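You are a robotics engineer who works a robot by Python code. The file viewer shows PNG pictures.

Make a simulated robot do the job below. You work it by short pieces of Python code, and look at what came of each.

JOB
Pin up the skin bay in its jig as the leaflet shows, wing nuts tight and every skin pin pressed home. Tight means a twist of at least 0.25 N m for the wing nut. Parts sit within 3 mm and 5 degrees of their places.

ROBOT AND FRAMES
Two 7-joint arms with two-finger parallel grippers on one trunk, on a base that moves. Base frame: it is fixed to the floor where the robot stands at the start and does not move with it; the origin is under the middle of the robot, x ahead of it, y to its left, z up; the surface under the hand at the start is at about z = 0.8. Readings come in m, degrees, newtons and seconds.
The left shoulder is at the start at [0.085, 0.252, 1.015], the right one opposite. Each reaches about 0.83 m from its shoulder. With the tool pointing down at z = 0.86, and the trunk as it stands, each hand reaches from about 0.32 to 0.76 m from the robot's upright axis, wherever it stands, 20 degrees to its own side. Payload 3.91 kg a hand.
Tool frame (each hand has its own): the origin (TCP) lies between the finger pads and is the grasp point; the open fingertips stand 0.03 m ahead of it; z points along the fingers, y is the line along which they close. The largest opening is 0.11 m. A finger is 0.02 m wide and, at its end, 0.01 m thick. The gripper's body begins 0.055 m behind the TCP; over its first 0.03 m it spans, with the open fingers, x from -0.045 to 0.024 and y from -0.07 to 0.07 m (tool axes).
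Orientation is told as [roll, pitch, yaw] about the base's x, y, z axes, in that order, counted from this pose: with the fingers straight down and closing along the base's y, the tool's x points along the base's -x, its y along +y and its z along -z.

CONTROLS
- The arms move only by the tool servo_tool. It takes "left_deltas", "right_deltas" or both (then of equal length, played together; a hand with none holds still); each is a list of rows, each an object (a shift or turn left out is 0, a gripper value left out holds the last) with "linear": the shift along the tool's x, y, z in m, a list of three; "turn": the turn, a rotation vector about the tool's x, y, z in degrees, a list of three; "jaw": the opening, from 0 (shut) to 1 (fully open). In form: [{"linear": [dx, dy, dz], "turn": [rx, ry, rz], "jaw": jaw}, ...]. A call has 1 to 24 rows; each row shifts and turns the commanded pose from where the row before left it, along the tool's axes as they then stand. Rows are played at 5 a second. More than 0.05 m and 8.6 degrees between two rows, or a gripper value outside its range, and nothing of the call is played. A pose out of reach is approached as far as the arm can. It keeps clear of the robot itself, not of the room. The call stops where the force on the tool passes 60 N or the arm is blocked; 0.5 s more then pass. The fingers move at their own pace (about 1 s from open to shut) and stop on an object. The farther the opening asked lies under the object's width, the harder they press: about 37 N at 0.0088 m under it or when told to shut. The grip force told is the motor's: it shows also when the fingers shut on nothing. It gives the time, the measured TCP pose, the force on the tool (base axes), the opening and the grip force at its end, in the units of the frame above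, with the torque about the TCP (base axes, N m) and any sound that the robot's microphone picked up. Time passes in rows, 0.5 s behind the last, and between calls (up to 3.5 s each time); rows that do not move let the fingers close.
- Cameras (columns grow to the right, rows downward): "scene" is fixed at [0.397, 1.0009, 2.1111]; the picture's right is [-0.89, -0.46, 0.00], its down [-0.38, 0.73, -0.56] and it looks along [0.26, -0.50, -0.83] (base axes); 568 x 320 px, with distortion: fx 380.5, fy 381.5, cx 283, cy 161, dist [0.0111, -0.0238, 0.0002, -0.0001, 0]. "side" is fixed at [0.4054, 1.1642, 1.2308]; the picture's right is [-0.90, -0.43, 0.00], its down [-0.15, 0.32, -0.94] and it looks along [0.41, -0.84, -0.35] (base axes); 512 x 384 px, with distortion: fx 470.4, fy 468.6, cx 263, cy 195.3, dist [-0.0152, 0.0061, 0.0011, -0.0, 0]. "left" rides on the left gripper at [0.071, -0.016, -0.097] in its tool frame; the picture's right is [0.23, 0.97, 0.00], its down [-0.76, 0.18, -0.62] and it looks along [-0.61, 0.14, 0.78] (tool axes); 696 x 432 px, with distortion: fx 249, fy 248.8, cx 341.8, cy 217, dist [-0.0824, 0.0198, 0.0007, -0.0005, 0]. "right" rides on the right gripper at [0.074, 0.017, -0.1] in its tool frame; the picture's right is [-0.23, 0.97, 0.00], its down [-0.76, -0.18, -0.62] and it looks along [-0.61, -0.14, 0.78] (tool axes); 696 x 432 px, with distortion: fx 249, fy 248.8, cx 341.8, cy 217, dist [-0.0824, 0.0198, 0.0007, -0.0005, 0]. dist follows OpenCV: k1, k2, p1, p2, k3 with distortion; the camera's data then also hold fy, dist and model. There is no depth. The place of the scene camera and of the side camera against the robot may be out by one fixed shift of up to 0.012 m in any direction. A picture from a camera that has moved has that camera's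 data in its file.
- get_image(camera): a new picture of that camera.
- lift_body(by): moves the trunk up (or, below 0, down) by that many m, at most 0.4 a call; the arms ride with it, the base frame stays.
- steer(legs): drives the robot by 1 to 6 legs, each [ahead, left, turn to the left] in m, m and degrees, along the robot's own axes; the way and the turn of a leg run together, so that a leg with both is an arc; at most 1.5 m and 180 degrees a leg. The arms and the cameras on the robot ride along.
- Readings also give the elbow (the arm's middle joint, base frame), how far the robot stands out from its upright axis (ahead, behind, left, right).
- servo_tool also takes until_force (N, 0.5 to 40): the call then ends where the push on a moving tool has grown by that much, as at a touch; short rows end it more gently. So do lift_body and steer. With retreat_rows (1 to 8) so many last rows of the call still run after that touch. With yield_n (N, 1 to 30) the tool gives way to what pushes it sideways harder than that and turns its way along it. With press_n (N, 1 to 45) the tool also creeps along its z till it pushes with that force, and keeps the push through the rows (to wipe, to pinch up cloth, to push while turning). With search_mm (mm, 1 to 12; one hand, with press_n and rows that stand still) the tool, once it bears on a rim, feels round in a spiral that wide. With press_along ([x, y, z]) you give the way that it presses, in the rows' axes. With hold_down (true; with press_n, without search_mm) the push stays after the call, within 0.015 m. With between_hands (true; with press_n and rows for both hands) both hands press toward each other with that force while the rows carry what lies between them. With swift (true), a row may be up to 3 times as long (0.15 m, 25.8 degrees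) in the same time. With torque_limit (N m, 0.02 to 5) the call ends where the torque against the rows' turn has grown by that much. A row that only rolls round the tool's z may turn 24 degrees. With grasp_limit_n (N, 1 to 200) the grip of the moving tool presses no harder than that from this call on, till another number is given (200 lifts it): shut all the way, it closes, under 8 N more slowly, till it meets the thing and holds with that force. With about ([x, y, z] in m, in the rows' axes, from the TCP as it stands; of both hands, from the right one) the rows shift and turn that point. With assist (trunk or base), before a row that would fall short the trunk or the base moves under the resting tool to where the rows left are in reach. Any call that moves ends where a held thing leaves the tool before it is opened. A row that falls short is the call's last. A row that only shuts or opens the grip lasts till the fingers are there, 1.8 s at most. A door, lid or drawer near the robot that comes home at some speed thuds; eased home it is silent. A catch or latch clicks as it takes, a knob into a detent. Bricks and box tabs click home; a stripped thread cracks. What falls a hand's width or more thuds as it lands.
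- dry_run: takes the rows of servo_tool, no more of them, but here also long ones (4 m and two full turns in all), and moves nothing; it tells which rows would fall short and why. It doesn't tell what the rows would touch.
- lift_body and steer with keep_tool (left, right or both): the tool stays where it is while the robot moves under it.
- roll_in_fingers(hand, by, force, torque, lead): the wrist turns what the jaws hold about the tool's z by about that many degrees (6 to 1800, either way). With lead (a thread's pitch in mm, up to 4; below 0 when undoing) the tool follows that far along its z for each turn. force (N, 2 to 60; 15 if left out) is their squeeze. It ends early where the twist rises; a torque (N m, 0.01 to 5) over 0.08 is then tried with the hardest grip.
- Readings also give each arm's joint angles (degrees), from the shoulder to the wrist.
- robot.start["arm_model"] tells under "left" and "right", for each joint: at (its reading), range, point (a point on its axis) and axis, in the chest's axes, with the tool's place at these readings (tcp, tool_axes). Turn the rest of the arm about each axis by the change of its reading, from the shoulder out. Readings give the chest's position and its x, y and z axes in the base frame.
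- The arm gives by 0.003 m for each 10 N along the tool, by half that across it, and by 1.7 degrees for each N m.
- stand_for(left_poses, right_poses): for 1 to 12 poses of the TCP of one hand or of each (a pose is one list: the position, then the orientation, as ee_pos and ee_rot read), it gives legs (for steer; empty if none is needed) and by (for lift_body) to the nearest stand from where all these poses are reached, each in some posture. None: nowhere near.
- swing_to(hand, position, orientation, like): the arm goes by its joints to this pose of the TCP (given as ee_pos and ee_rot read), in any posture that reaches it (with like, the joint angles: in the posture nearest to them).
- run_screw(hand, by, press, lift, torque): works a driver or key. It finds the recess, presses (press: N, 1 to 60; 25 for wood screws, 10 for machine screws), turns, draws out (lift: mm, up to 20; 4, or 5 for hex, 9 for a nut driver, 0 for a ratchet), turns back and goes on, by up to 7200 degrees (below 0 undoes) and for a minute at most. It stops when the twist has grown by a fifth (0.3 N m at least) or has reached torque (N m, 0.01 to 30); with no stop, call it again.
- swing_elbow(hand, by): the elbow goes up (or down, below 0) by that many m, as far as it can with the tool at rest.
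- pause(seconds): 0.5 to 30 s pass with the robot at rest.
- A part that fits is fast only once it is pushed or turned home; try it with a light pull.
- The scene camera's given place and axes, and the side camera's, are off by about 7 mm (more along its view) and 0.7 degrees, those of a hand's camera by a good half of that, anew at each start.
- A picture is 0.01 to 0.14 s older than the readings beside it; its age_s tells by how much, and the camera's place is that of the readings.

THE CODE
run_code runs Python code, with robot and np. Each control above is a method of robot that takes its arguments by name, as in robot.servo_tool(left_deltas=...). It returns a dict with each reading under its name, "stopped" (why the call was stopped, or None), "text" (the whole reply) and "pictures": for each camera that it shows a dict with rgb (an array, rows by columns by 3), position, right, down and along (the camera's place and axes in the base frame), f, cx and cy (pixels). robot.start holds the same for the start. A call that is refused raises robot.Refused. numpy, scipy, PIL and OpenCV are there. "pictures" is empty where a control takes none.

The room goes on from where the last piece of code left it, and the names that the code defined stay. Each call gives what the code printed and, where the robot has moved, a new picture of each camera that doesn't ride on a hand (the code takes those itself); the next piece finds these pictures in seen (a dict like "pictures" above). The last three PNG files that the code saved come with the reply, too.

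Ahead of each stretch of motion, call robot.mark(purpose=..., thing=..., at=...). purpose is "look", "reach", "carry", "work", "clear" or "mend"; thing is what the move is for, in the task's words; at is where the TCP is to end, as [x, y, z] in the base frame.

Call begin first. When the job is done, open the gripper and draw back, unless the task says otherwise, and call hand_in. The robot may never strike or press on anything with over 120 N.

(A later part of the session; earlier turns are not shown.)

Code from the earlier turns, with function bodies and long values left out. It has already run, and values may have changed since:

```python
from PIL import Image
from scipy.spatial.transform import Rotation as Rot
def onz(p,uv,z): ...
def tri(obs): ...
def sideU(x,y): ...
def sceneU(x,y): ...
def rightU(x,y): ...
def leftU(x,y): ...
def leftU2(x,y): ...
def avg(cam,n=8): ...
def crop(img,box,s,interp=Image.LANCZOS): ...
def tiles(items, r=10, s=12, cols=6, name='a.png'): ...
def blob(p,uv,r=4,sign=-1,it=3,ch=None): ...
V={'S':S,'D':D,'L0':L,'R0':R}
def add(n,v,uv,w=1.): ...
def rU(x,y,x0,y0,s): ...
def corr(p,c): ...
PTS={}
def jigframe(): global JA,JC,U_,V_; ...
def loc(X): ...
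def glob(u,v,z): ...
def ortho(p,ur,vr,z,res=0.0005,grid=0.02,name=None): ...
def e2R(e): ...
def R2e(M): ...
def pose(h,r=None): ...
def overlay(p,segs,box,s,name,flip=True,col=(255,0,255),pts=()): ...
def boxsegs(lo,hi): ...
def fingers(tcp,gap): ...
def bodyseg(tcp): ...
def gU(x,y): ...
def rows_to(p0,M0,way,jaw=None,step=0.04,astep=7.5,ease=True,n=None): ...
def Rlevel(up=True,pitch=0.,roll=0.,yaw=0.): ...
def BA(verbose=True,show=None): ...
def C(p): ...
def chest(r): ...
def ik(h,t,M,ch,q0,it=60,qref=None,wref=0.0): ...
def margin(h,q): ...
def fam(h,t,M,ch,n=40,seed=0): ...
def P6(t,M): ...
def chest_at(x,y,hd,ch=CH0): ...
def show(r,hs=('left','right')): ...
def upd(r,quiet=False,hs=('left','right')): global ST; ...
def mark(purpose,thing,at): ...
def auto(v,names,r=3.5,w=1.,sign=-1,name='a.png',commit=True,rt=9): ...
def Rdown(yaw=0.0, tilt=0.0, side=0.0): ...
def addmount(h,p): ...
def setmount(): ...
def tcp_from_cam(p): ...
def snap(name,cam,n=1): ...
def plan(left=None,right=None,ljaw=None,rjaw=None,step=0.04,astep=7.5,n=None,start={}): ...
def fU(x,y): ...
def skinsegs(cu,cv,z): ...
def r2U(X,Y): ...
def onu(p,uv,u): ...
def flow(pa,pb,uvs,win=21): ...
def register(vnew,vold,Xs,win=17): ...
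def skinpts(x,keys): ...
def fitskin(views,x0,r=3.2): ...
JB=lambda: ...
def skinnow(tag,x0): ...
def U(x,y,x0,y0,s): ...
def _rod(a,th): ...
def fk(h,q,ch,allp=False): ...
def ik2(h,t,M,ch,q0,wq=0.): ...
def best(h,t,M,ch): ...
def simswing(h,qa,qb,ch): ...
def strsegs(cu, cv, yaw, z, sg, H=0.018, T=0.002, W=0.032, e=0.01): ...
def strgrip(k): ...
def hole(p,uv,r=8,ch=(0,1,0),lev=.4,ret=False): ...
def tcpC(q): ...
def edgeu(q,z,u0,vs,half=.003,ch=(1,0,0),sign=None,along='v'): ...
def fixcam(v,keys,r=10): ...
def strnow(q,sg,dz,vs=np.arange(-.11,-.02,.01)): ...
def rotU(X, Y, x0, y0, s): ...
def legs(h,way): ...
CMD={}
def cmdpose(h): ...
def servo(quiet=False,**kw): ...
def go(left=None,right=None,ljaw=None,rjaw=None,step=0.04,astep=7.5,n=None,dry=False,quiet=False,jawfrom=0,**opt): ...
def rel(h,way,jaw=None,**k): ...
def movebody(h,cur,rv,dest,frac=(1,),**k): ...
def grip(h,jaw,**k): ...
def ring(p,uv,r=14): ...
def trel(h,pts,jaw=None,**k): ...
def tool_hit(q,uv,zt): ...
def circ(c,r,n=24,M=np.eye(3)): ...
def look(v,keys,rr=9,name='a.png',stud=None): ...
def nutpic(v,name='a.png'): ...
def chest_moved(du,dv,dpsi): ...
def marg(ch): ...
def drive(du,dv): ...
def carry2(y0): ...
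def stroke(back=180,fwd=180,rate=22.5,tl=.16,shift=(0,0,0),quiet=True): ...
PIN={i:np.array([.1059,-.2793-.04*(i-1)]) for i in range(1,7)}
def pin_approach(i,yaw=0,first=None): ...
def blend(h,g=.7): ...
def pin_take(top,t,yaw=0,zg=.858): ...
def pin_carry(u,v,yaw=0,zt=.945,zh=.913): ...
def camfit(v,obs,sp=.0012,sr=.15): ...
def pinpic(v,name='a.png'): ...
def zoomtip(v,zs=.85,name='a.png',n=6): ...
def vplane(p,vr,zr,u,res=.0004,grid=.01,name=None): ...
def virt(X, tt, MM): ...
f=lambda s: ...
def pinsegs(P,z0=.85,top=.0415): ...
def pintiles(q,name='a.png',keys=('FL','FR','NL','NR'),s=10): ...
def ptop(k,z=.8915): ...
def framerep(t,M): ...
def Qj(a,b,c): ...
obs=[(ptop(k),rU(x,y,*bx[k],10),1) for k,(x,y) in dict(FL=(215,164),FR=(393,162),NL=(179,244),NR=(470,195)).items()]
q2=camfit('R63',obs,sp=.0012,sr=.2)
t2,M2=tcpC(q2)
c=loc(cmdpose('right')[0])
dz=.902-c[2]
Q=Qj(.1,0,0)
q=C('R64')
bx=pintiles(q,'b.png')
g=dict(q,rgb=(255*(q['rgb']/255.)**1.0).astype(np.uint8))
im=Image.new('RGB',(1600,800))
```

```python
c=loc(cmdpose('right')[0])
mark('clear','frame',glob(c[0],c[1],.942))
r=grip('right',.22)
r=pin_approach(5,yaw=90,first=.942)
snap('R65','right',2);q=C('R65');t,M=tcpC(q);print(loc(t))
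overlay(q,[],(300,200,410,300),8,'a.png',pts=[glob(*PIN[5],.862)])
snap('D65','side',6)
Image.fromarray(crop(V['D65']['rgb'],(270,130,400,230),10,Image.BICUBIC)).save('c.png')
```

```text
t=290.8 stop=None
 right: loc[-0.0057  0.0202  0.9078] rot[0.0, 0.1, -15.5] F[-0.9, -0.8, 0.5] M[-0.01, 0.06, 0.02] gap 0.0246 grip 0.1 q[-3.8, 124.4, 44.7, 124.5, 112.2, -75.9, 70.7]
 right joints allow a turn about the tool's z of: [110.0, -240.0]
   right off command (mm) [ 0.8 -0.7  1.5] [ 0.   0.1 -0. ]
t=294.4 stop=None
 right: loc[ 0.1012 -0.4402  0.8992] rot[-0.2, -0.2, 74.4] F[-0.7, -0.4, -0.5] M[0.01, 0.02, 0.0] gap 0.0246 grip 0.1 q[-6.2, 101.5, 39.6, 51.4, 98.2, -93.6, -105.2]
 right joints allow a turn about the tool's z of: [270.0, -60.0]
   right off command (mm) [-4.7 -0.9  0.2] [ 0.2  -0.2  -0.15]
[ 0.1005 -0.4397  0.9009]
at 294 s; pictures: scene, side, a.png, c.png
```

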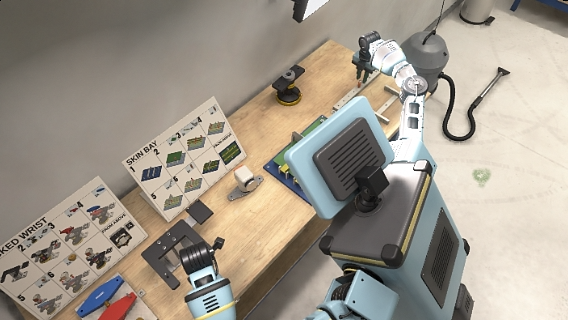

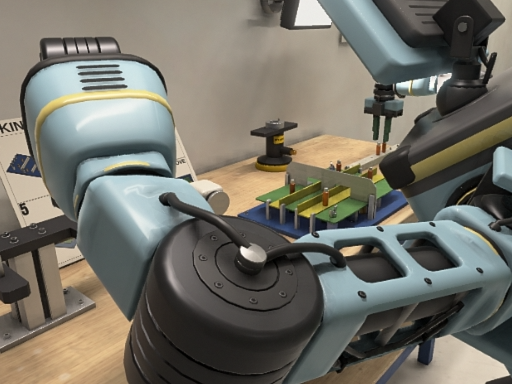

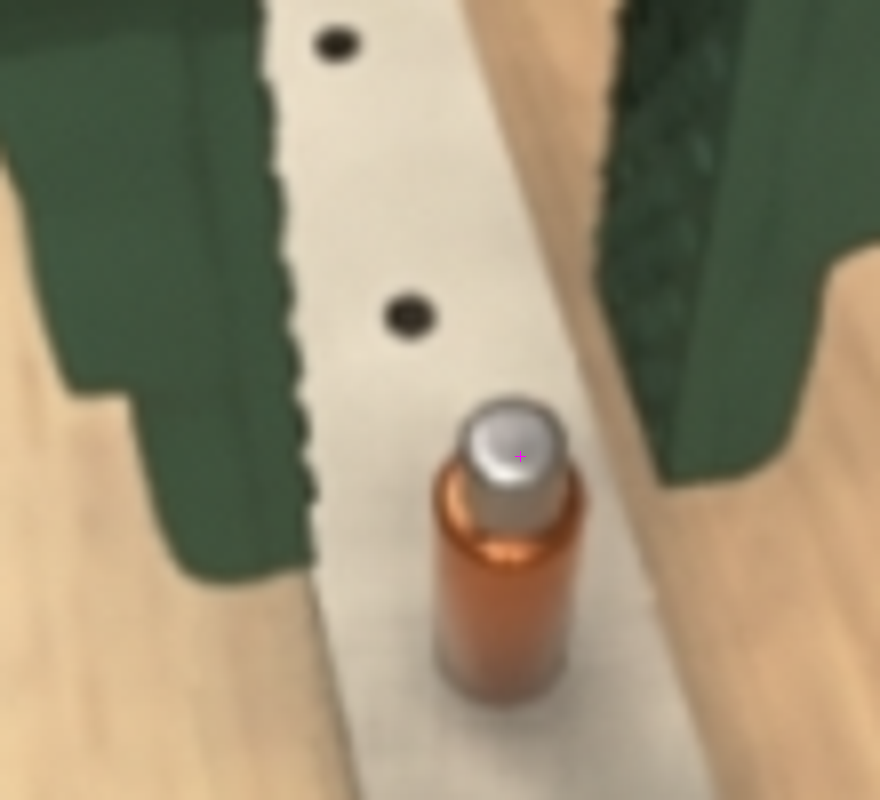

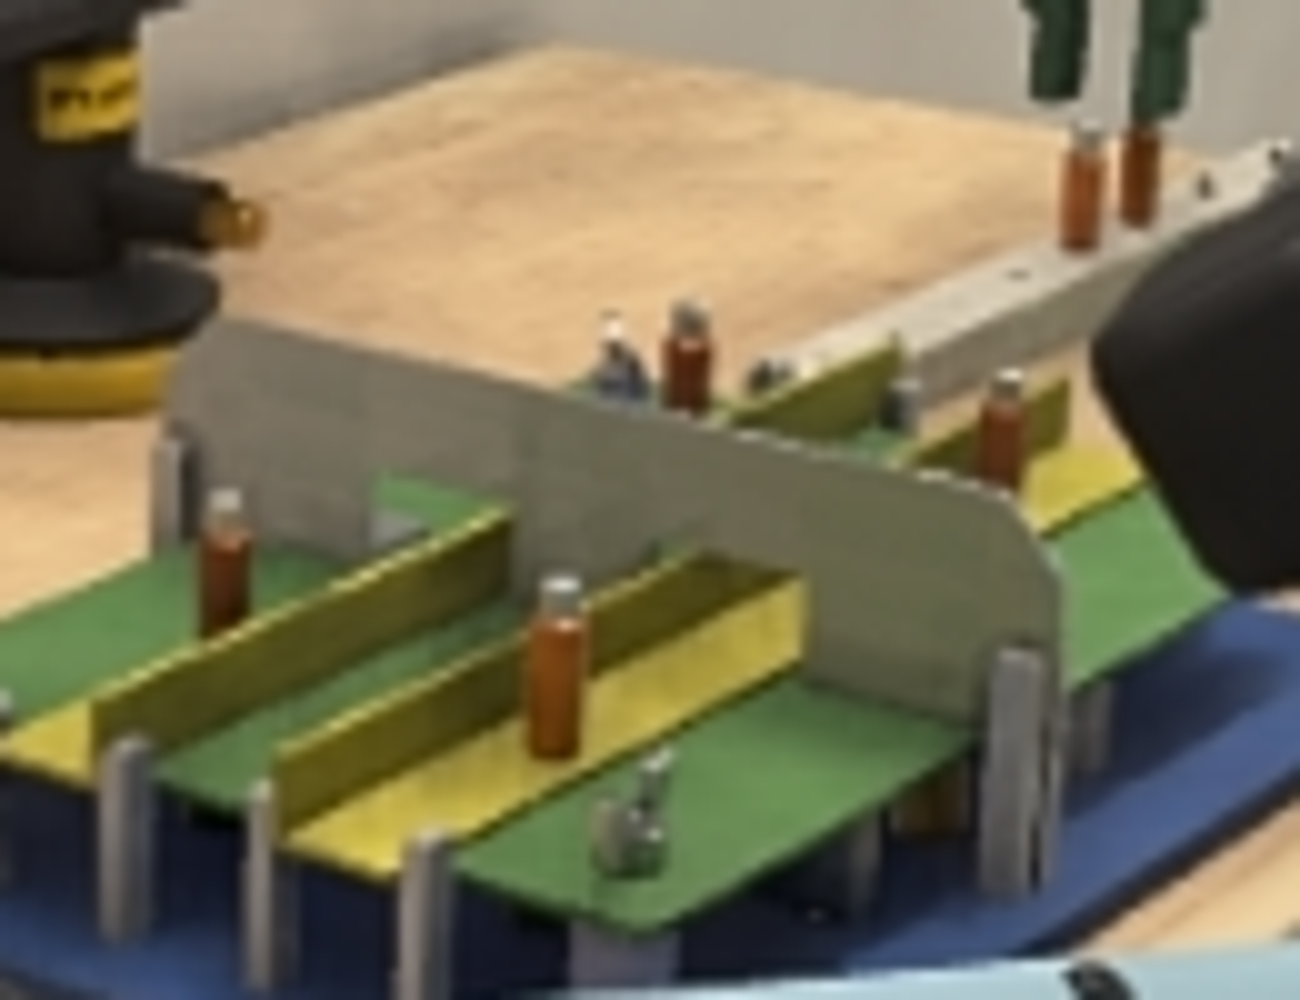

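```python
CMD['right']=(glob(.1008,-.4400,.8998),Qj(0,-.28,-.5)@Rdown(90))
top=onz(q,rU(513,441,300,200,8),.862);print(loc(top))
top_=onz(q,rU(513,441,300,200,8),.862+.001);print(loc(top_))
t_=t.copy();t_[2]=.8998
tgt=(top+top_)/2
r=pin_take(tgt,t_,yaw=90)
q=C('Rg');overlay(dict(q,rgb=(255*(q['rgb']/255.)**.7).astype(np.uint8)),[],(310,195,410,305),6,'b.png')
```

```text
[ 0.1056 -0.4378  0.862 ]
[ 0.1055 -0.4383  0.863 ]
t=296.6 stop=None
 right: loc[ 0.1074 -0.4387  0.8585] rot[0.5, 0.0, 74.7] F[-2.7, 1.0, 0.0] M[0.1, 0.12, -0.02] gap 0.0118 grip 36.9 q[-13.7, 102.3, 38.3, 50.6, 103.2, -87.4, -105.9]
 right joints allow a turn about the tool's z of: [280.0, -60.0]
   right off command (mm) [ 1.5 -0.3  0.5] [-0.    0.5   0.15]
at 297 s; pictures: scene, side, b.png
```

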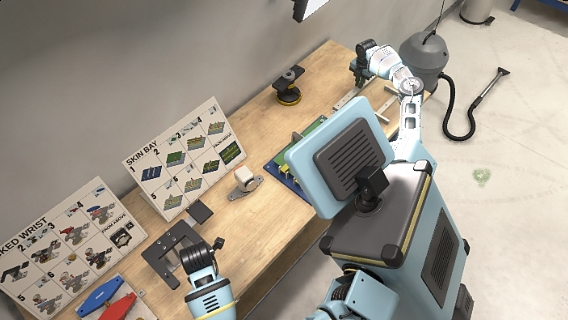

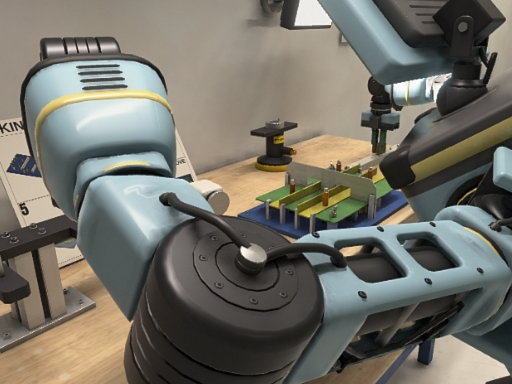

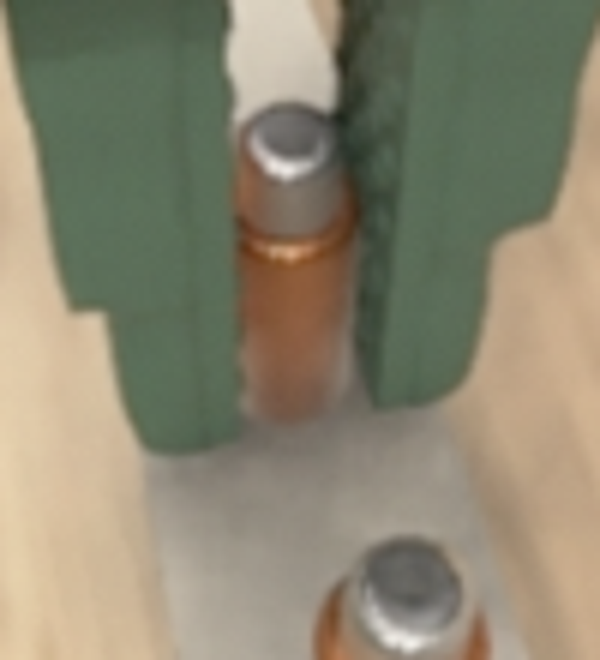

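```python
mark('carry','skin pin',glob(-.0857,.0007,.886))
r=trel('right',[(0,.0005,-.003),(0,.0005,-.024)],step=.012,until_force=12)
if not r['stopped']:
    t,M=cmdpose('right');c=loc(t);a=c[:2].copy();b=np.array([-.0860,-.0015]);f=lambda s:a+(b-a)*s;R9=Rdown(90)
    way=[(glob(*a,.925),M),(glob(*f(.1),.955),R9),(glob(*f(.6),.966),R9),(glob(*f(.88),.964),R9),(glob(*f(.985),.945),R9),(glob(*b,.926),R9),(glob(*b,.914),R9)]
    r=go(right=way,step=.034,astep=8)
    pinpic('R66','b.png');q,t,M=zoomtip('R66',.8503)
    overlay(q,[],(0,0,696,432),2,'c.png')
```

```text
t=298.0 stop=None
 right: loc[ 0.1079 -0.4397  0.8829] rot[0.3, -0.1, 74.8] F[0.5, 0.9, 0.3] M[-0.01, -0.03, 0.0] gap 0.0118 grip 37.1 q[-10.4, 102.8, 38.7, 50.0, 101.5, -90.6, -106.1]
 right joints allow a turn about the tool's z of: [280.0, -60.0]
   right off command (mm) [ 2.5 -1.3  0.9] [0.1  0.3  0.25]
t=302.3 stop=None
 right: loc[-0.0849 -0.0029  0.9132] rot[0.2, 0.0, 74.8] F[-0.7, -1.3, -0.5] M[-0.03, 0.0, -0.03] gap 0.0118 grip 37.2 q[-10.7, 110.2, 62.0, 140.1, 110.2, -88.4, -8.3]
 right joints allow a turn about the tool's z of: [180.0, -160.0]
   right off command (mm) [ 1.1 -1.4 -0.8] [-0.    0.2   0.25]
cam tcp [-0.0862 -0.0031  0.9155]
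tcp [-0.0862 -0.0031  0.9155]
at 302 s; pictures: scene, side, b.png, a.png, c.png
```

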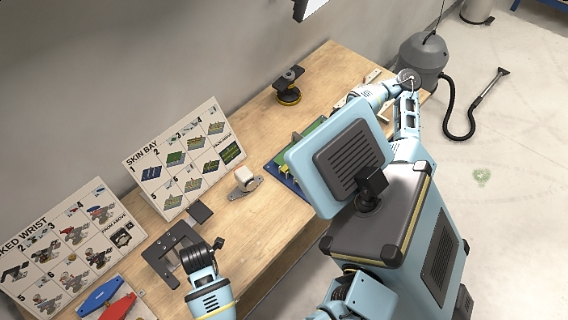

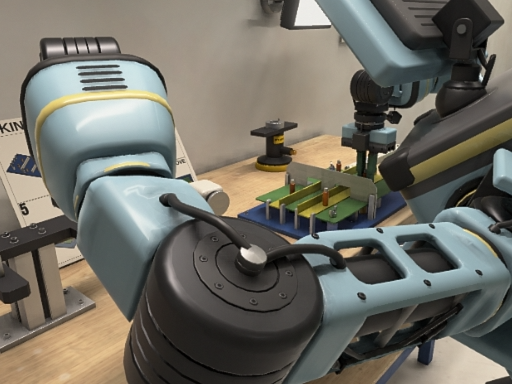

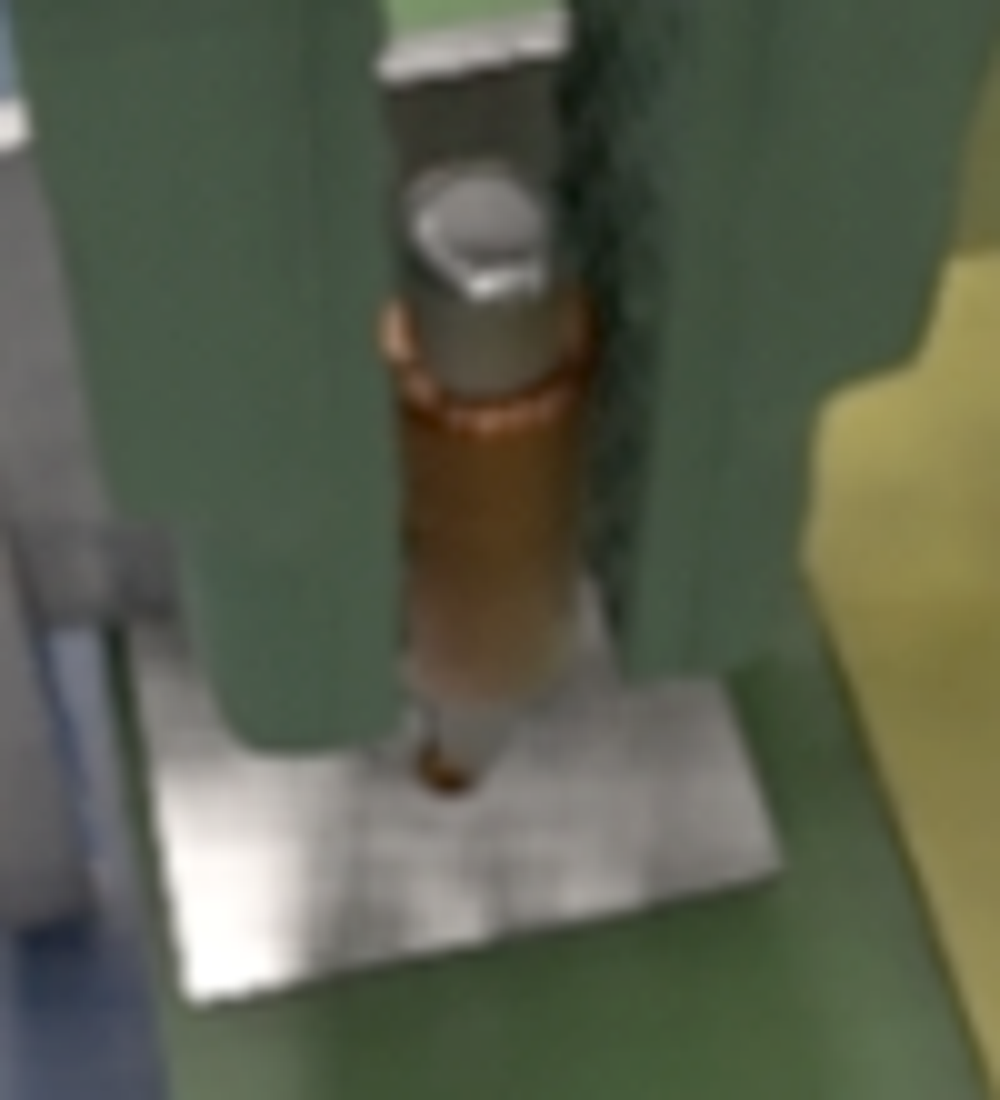

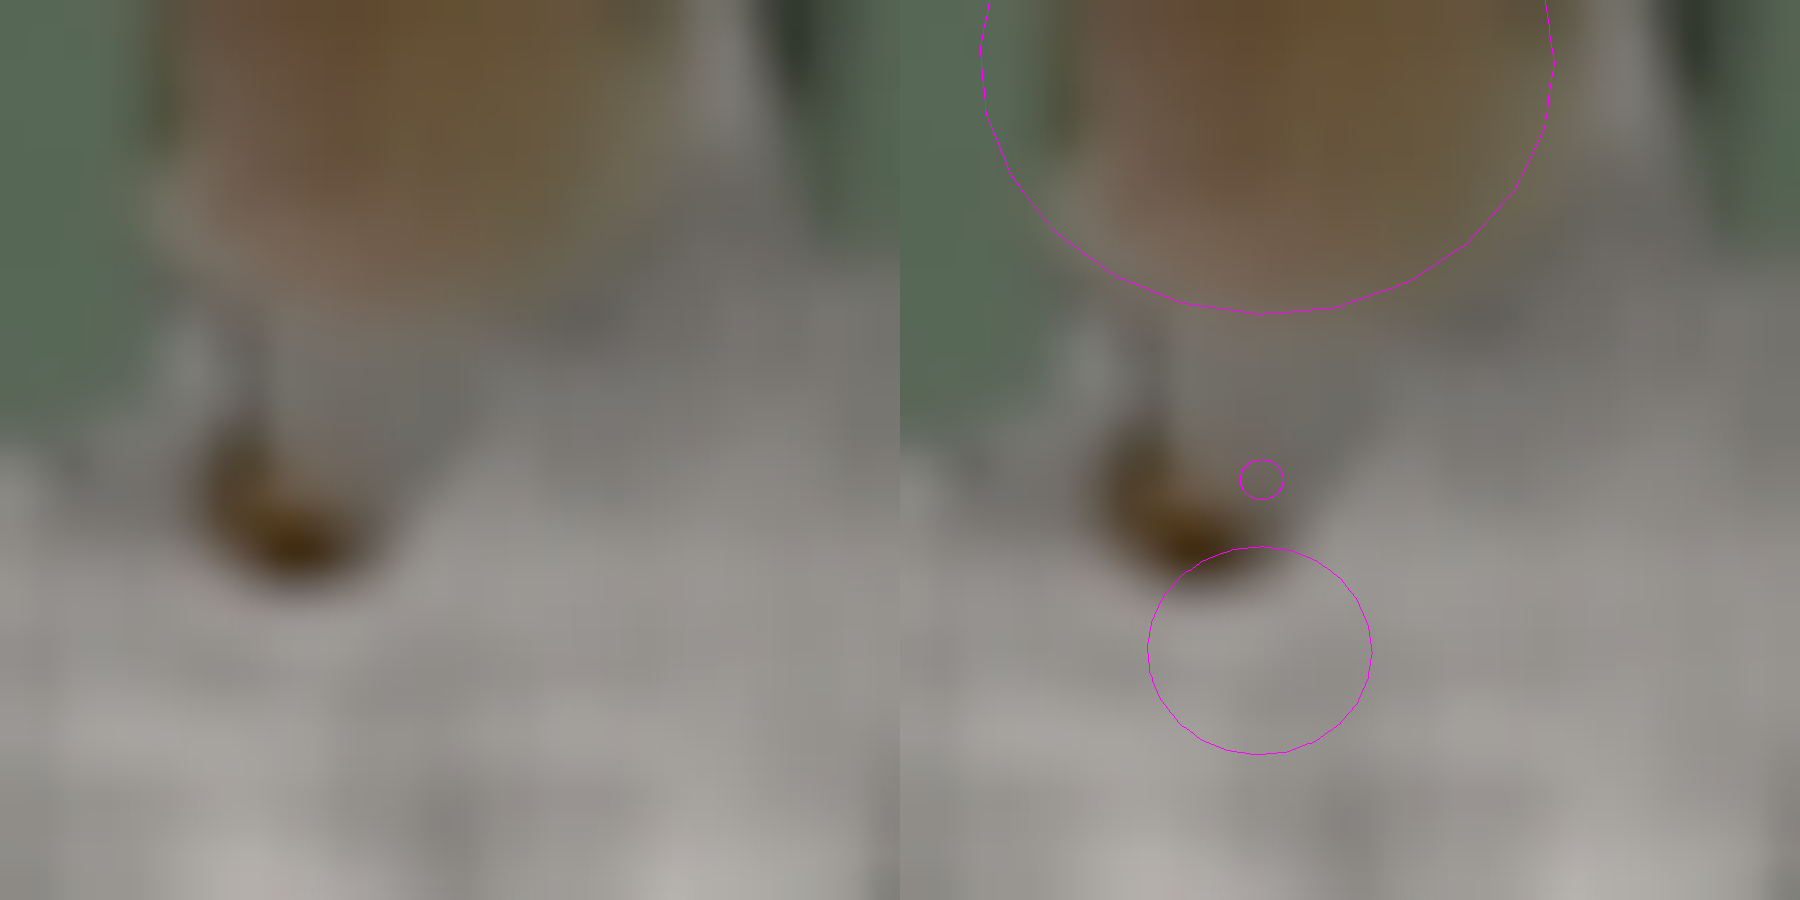

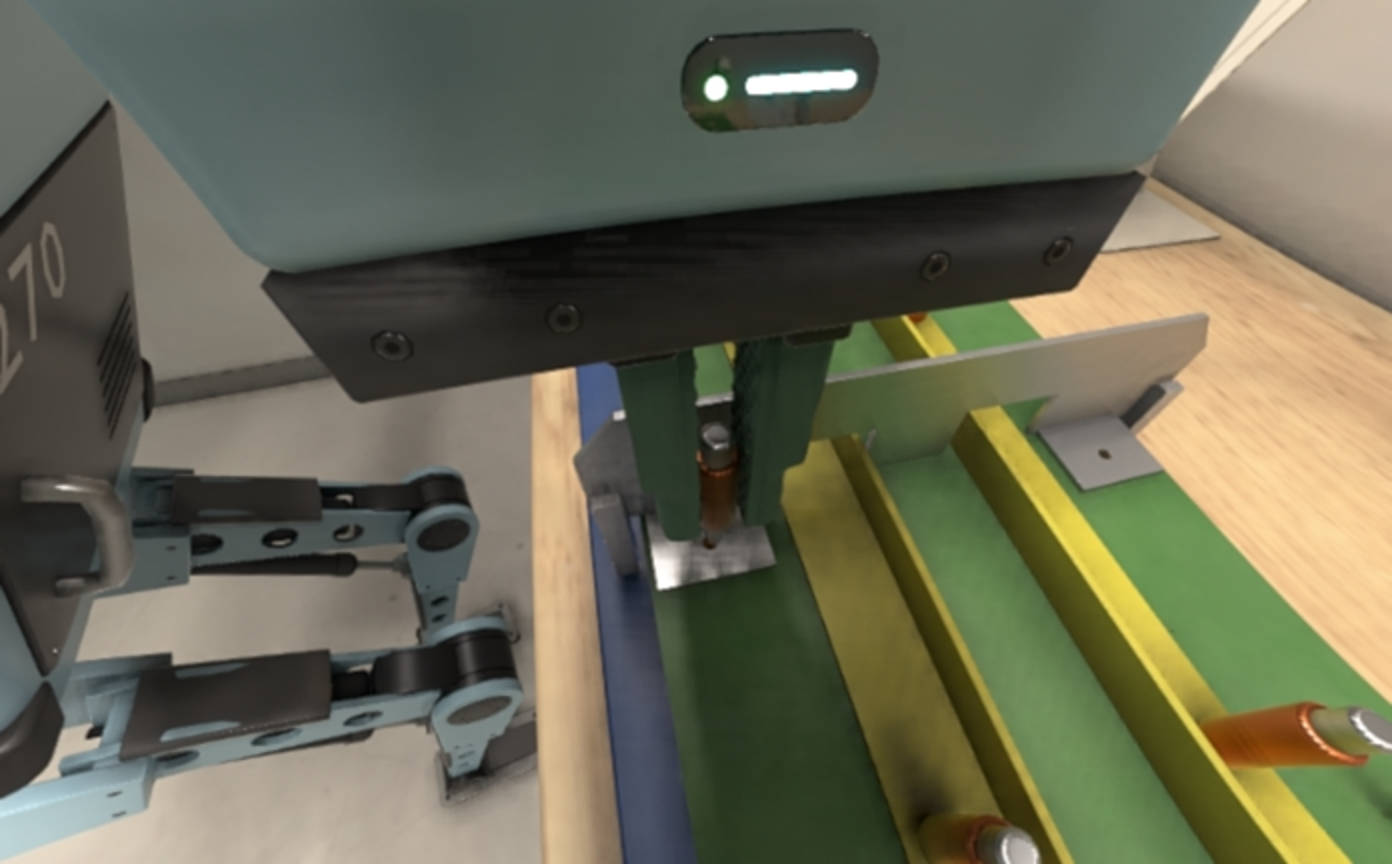

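```python
h=onz(q,rU(297,492,345,255,30),.8503);ax=onz(q,rU(382,651,345,255,30),.8503)
d=loc(h)-loc(ax);print(loc(h),d, loc(onz(q,hole(q,rU(1105,454,0,0,2),6),.8503)))
r=rel('right',[(d[0],d[1],-.003),(d[0],d[1],-.0055)],step=.003,until_force=4)
q,t,M=zoomtip('R67',.8503)
```

```text
[-0.087   0.0014  0.8503] [-0.0011  0.0045  0.    ] [0.0864 0.001  0.8503]
t=303.5 stop=None
 right: loc[-0.0867  0.0022  0.9097] rot[0.2, 0.0, 74.8] F[0.0, -0.1, -0.6] M[0.0, -0.01, 0.02] gap 0.0118 grip 37.4 q[-11.3, 111.3, 61.7, 140.4, 109.7, -87.2, -7.3]
 right joints allow a turn about the tool's z of: [180.0, -160.0]
   right off command (mm) [ 0.3 -0.9  1.2] [-0.    0.2   0.25]
tcp [-0.0871  0.0026  0.9109]
at 304 s; pictures: scene, side, a.png
```

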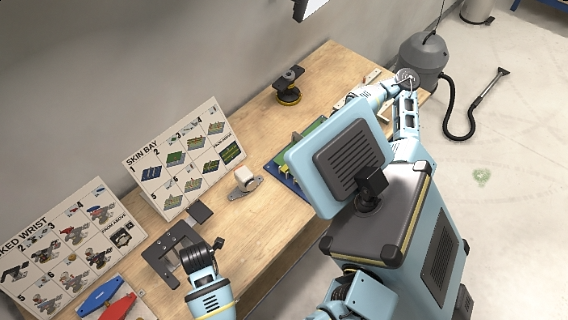

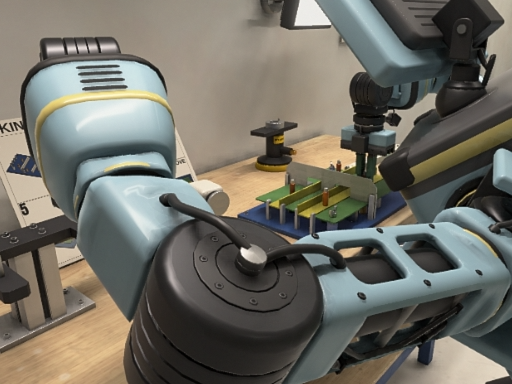

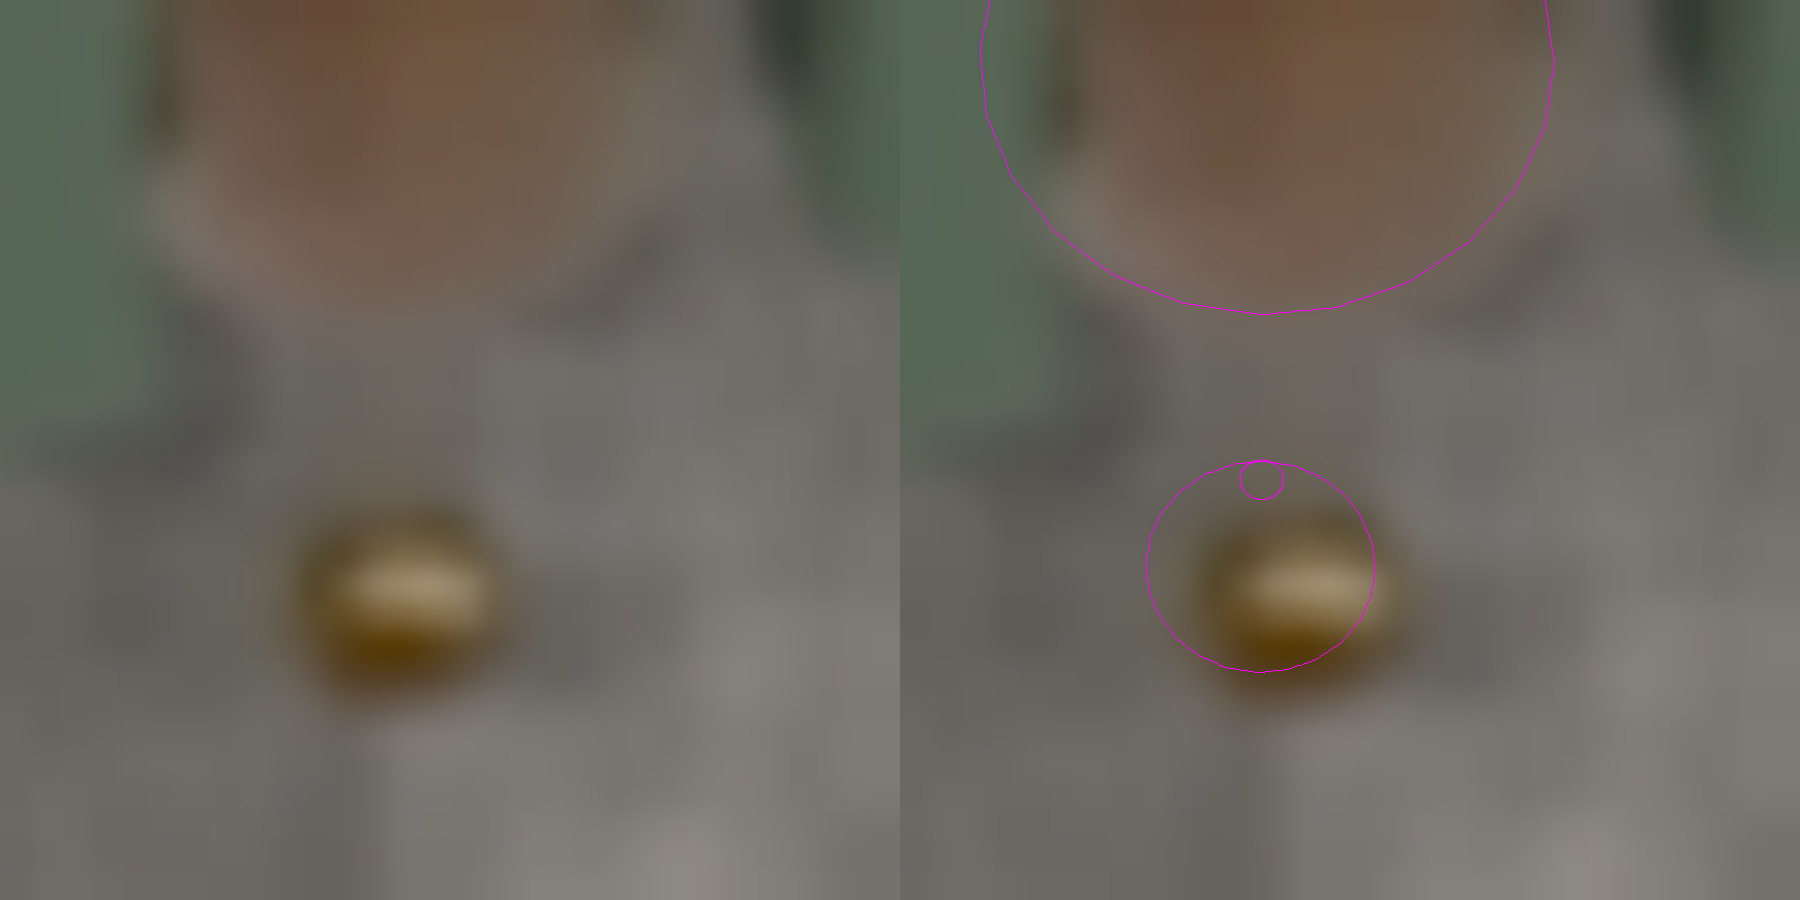

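```python
mark('work','skin pin',glob(-.0857,.0007,.886))
c=loc(cmdpose('right')[0]);dz=.876-c[2]
r=rel('right',[(.0002,-.0012,-.0015),(.0002,-.0012,dz)],step=.002,until_force=15)
pinpic('R68')
```

```text
t=307.4 stop=stopped in row 17 (right hand): the force on the tool changed by as much as was asked; the commanded pose now lies on the row's line, as far along as the tool got
 right: loc[-0.0868  0.001   0.8873] rot[0.3, -0.1, 74.8] F[-1.5, 2.3, 1.2] M[0.11, 0.04, -0.01] gap 0.0118 grip 37.3 q[-13.2, 110.8, 58.9, 141.5, 105.7, -84.6, -7.2]
 right joints allow a turn about the tool's z of: [180.0, -160.0]
 heard: snap
 stopped in row 17 (right hand): the force on the tool changed by as much as was asked; the commanded pose now lies on the row's line, as far along as the tool got
cam tcp [-0.0879  0.0019  0.8875]
at 307 s; pictures: scene, side, a.png
```

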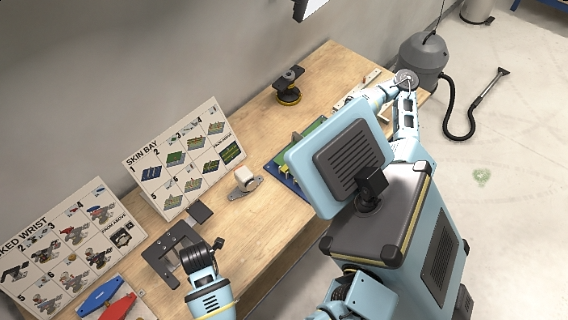

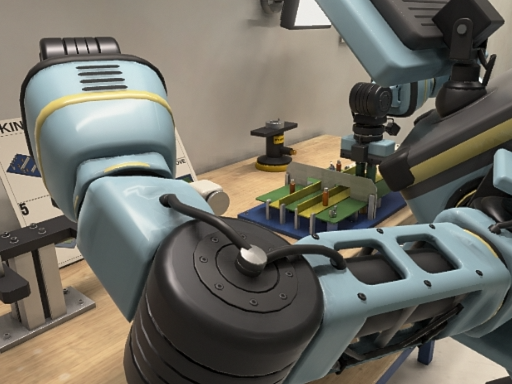

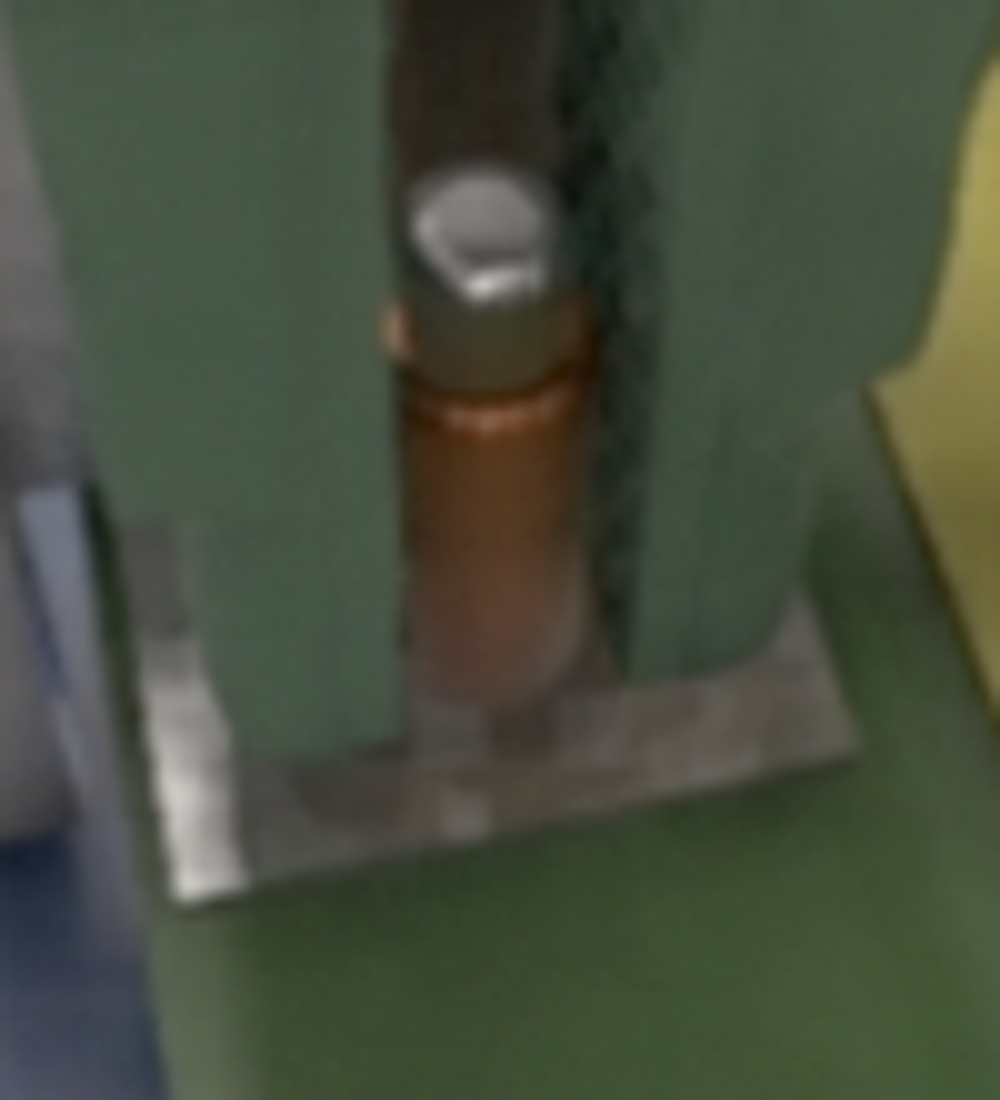

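```python
CMD['right']=(pose('right')[0],Rdown(90))
c=loc(cmdpose('right')[0])
mark('clear','skin pin',glob(c[0],c[1],.927))
r=grip('right',.2,quiet=True)
r=pin_approach(6,yaw=90,first=.927)
snap('R69','right',2);q=C('R69');t,M=tcpC(q);print(loc(t))
overlay(q,[],(300,200,410,300),8,'a.png',pts=[glob(*PIN[6],.862)])
```

```text
t=312.1 stop=None
 right: loc[ 0.1058 -0.4807  0.8993] rot[-0.1, 0.0, 74.8] F[0.2, 0.4, 0.1] M[-0.01, 0.0, -0.01] gap 0.0216 grip 0.0 q[-24.4, 108.0, 53.1, 30.3, 101.1, -94.0, -119.1]
 right joints allow a turn about the tool's z of: [290.0, -50.0]
   right off command (mm) [-0.1 -1.4  0.3] [ 0.   -0.1   0.25]
[ 0.1064 -0.4796  0.8973]
at 312 s; pictures: scene, side, a.png
```

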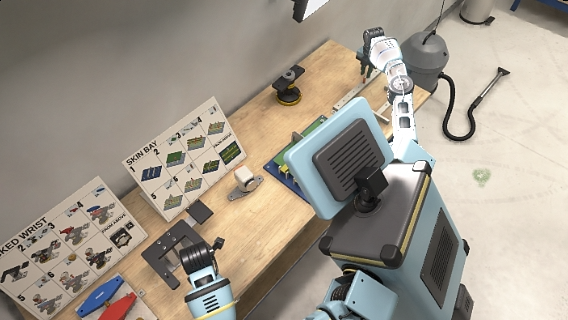

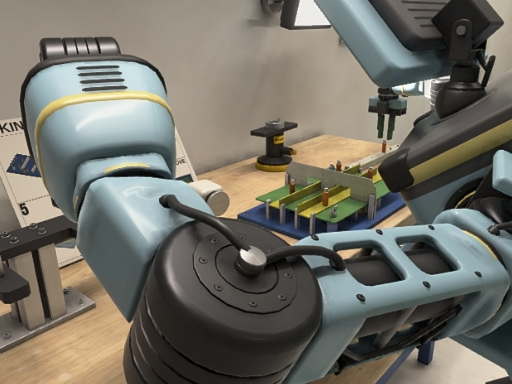

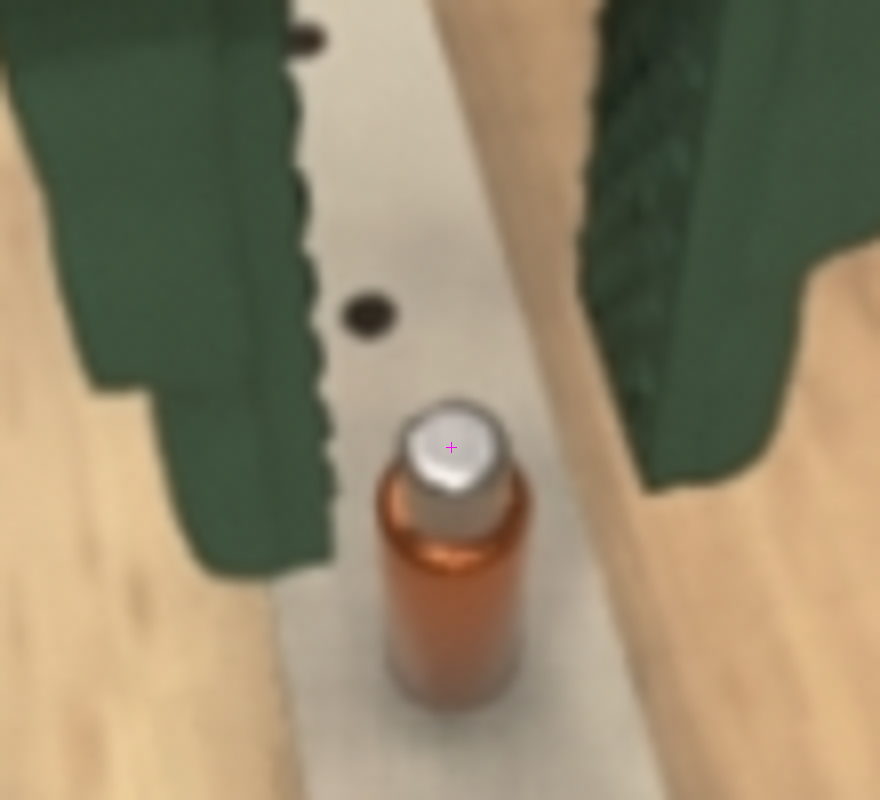

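```python
t_=t.copy();t_[2]=.8985
top=onz(q,rU(454,446,300,200,8),.862-.0012);print(loc(top),loc(top)-loc(t_))
tc,Mc=cmdpose('right')
txt=robot.dry_run(right_deltas=legs('right',[(tc+[0,0,-.041],Rdown(90))]))['text'];print(txt)
if 'every row' in txt:
    r=pin_take(top,t_,yaw=90)
    q=C('Rg');overlay(dict(q,rgb=(255*(q['rgb']/255.)**.7).astype(np.uint8)),[],(310,195,410,305),6,'b.png')
```

```text
[ 0.1063 -0.4785  0.8608] [-0.0001  0.0011 -0.0377]
every row is in reach
t=314.2 stop=None
 right: loc[ 0.1075 -0.4786  0.8584] rot[0.2, 0.1, 74.9] F[-1.3, 1.0, -0.1] M[0.04, 0.03, 0.01] gap 0.0121 grip 36.7 q[-28.8, 105.7, 52.6, 34.3, 103.7, -89.0, -117.1]
 right joints allow a turn about the tool's z of: [290.0, -50.0]
   right off command (mm) [ 1.7 -0.4 -0.1] [-0.1   0.2   0.35]
at 314 s; pictures: scene, side, b.png
```

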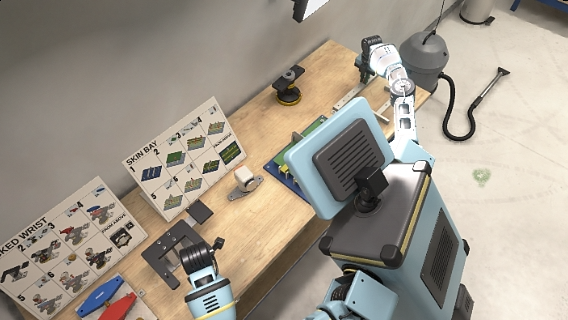

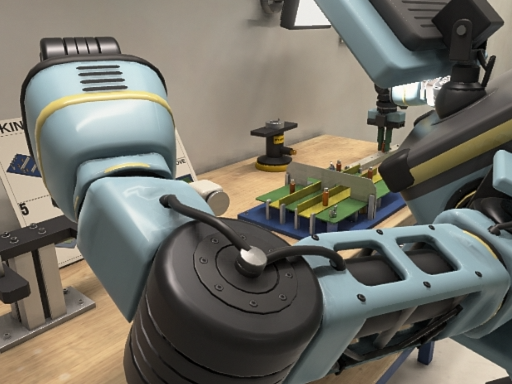

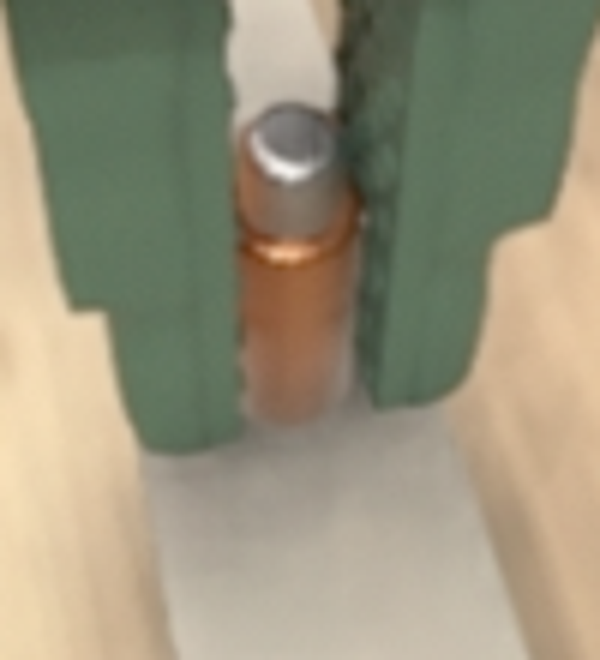

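```python
mark('carry','skin pin',glob(.086,.0007,.886))
r=trel('right',[(0,0,-.024)],step=.012,until_force=12)
if not r['stopped']:
    t,M=cmdpose('right');c=loc(t);a=c[:2].copy();b=np.array([.0852,.0005]);f=lambda s:a+(b-a)*s;R9=Rdown(90)
    way=[(glob(*a,.915),M),(glob(*f(.12),.945),R9),(glob(*f(.55),.962),R9),(glob(*f(.86),.960),R9),(glob(*f(.985),.943),R9),(glob(*b,.925),R9),(glob(*b,.913),R9)]
    r=go(right=way,step=.034,astep=8)
    pinpic('R70','b.png');q,t,M=zoomtip('R70',.8503)
```

```text
t=315.8 stop=None
 right: loc[ 0.1078 -0.4771  0.8815] rot[0.1, 0.1, 74.9] F[-0.8, 0.6, -0.6] M[-0.02, -0.01, -0.03] gap 0.0121 grip 37.2 q[-25.6, 106.8, 52.5, 32.8, 102.1, -91.9, -117.6]
 right joints allow a turn about the tool's z of: [290.0, -50.0]
   right off command (mm) [ 2.1  1.1 -1. ] [-0.1   0.1   0.35]
t=319.7 stop=None
 right: loc[0.0845 0.0018 0.9138] rot[0.1, 0.1, 74.9] F[-0.2, -0.3, -0.1] M[-0.01, 0.0, 0.0] gap 0.0121 grip 37.2 q[-18.7, 124.5, 57.8, 104.5, 108.8, -84.3, -32.3]
 right joints allow a turn about the tool's z of: [220.0, -140.0]
   right off command (mm) [-0.7  1.3  0.8] [-0.1   0.1   0.35]
cam tcp [0.0855 0.0019 0.9134]
tcp [0.0855 0.0019 0.9134]
at 320 s; pictures: scene, side, b.png, a.png
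```

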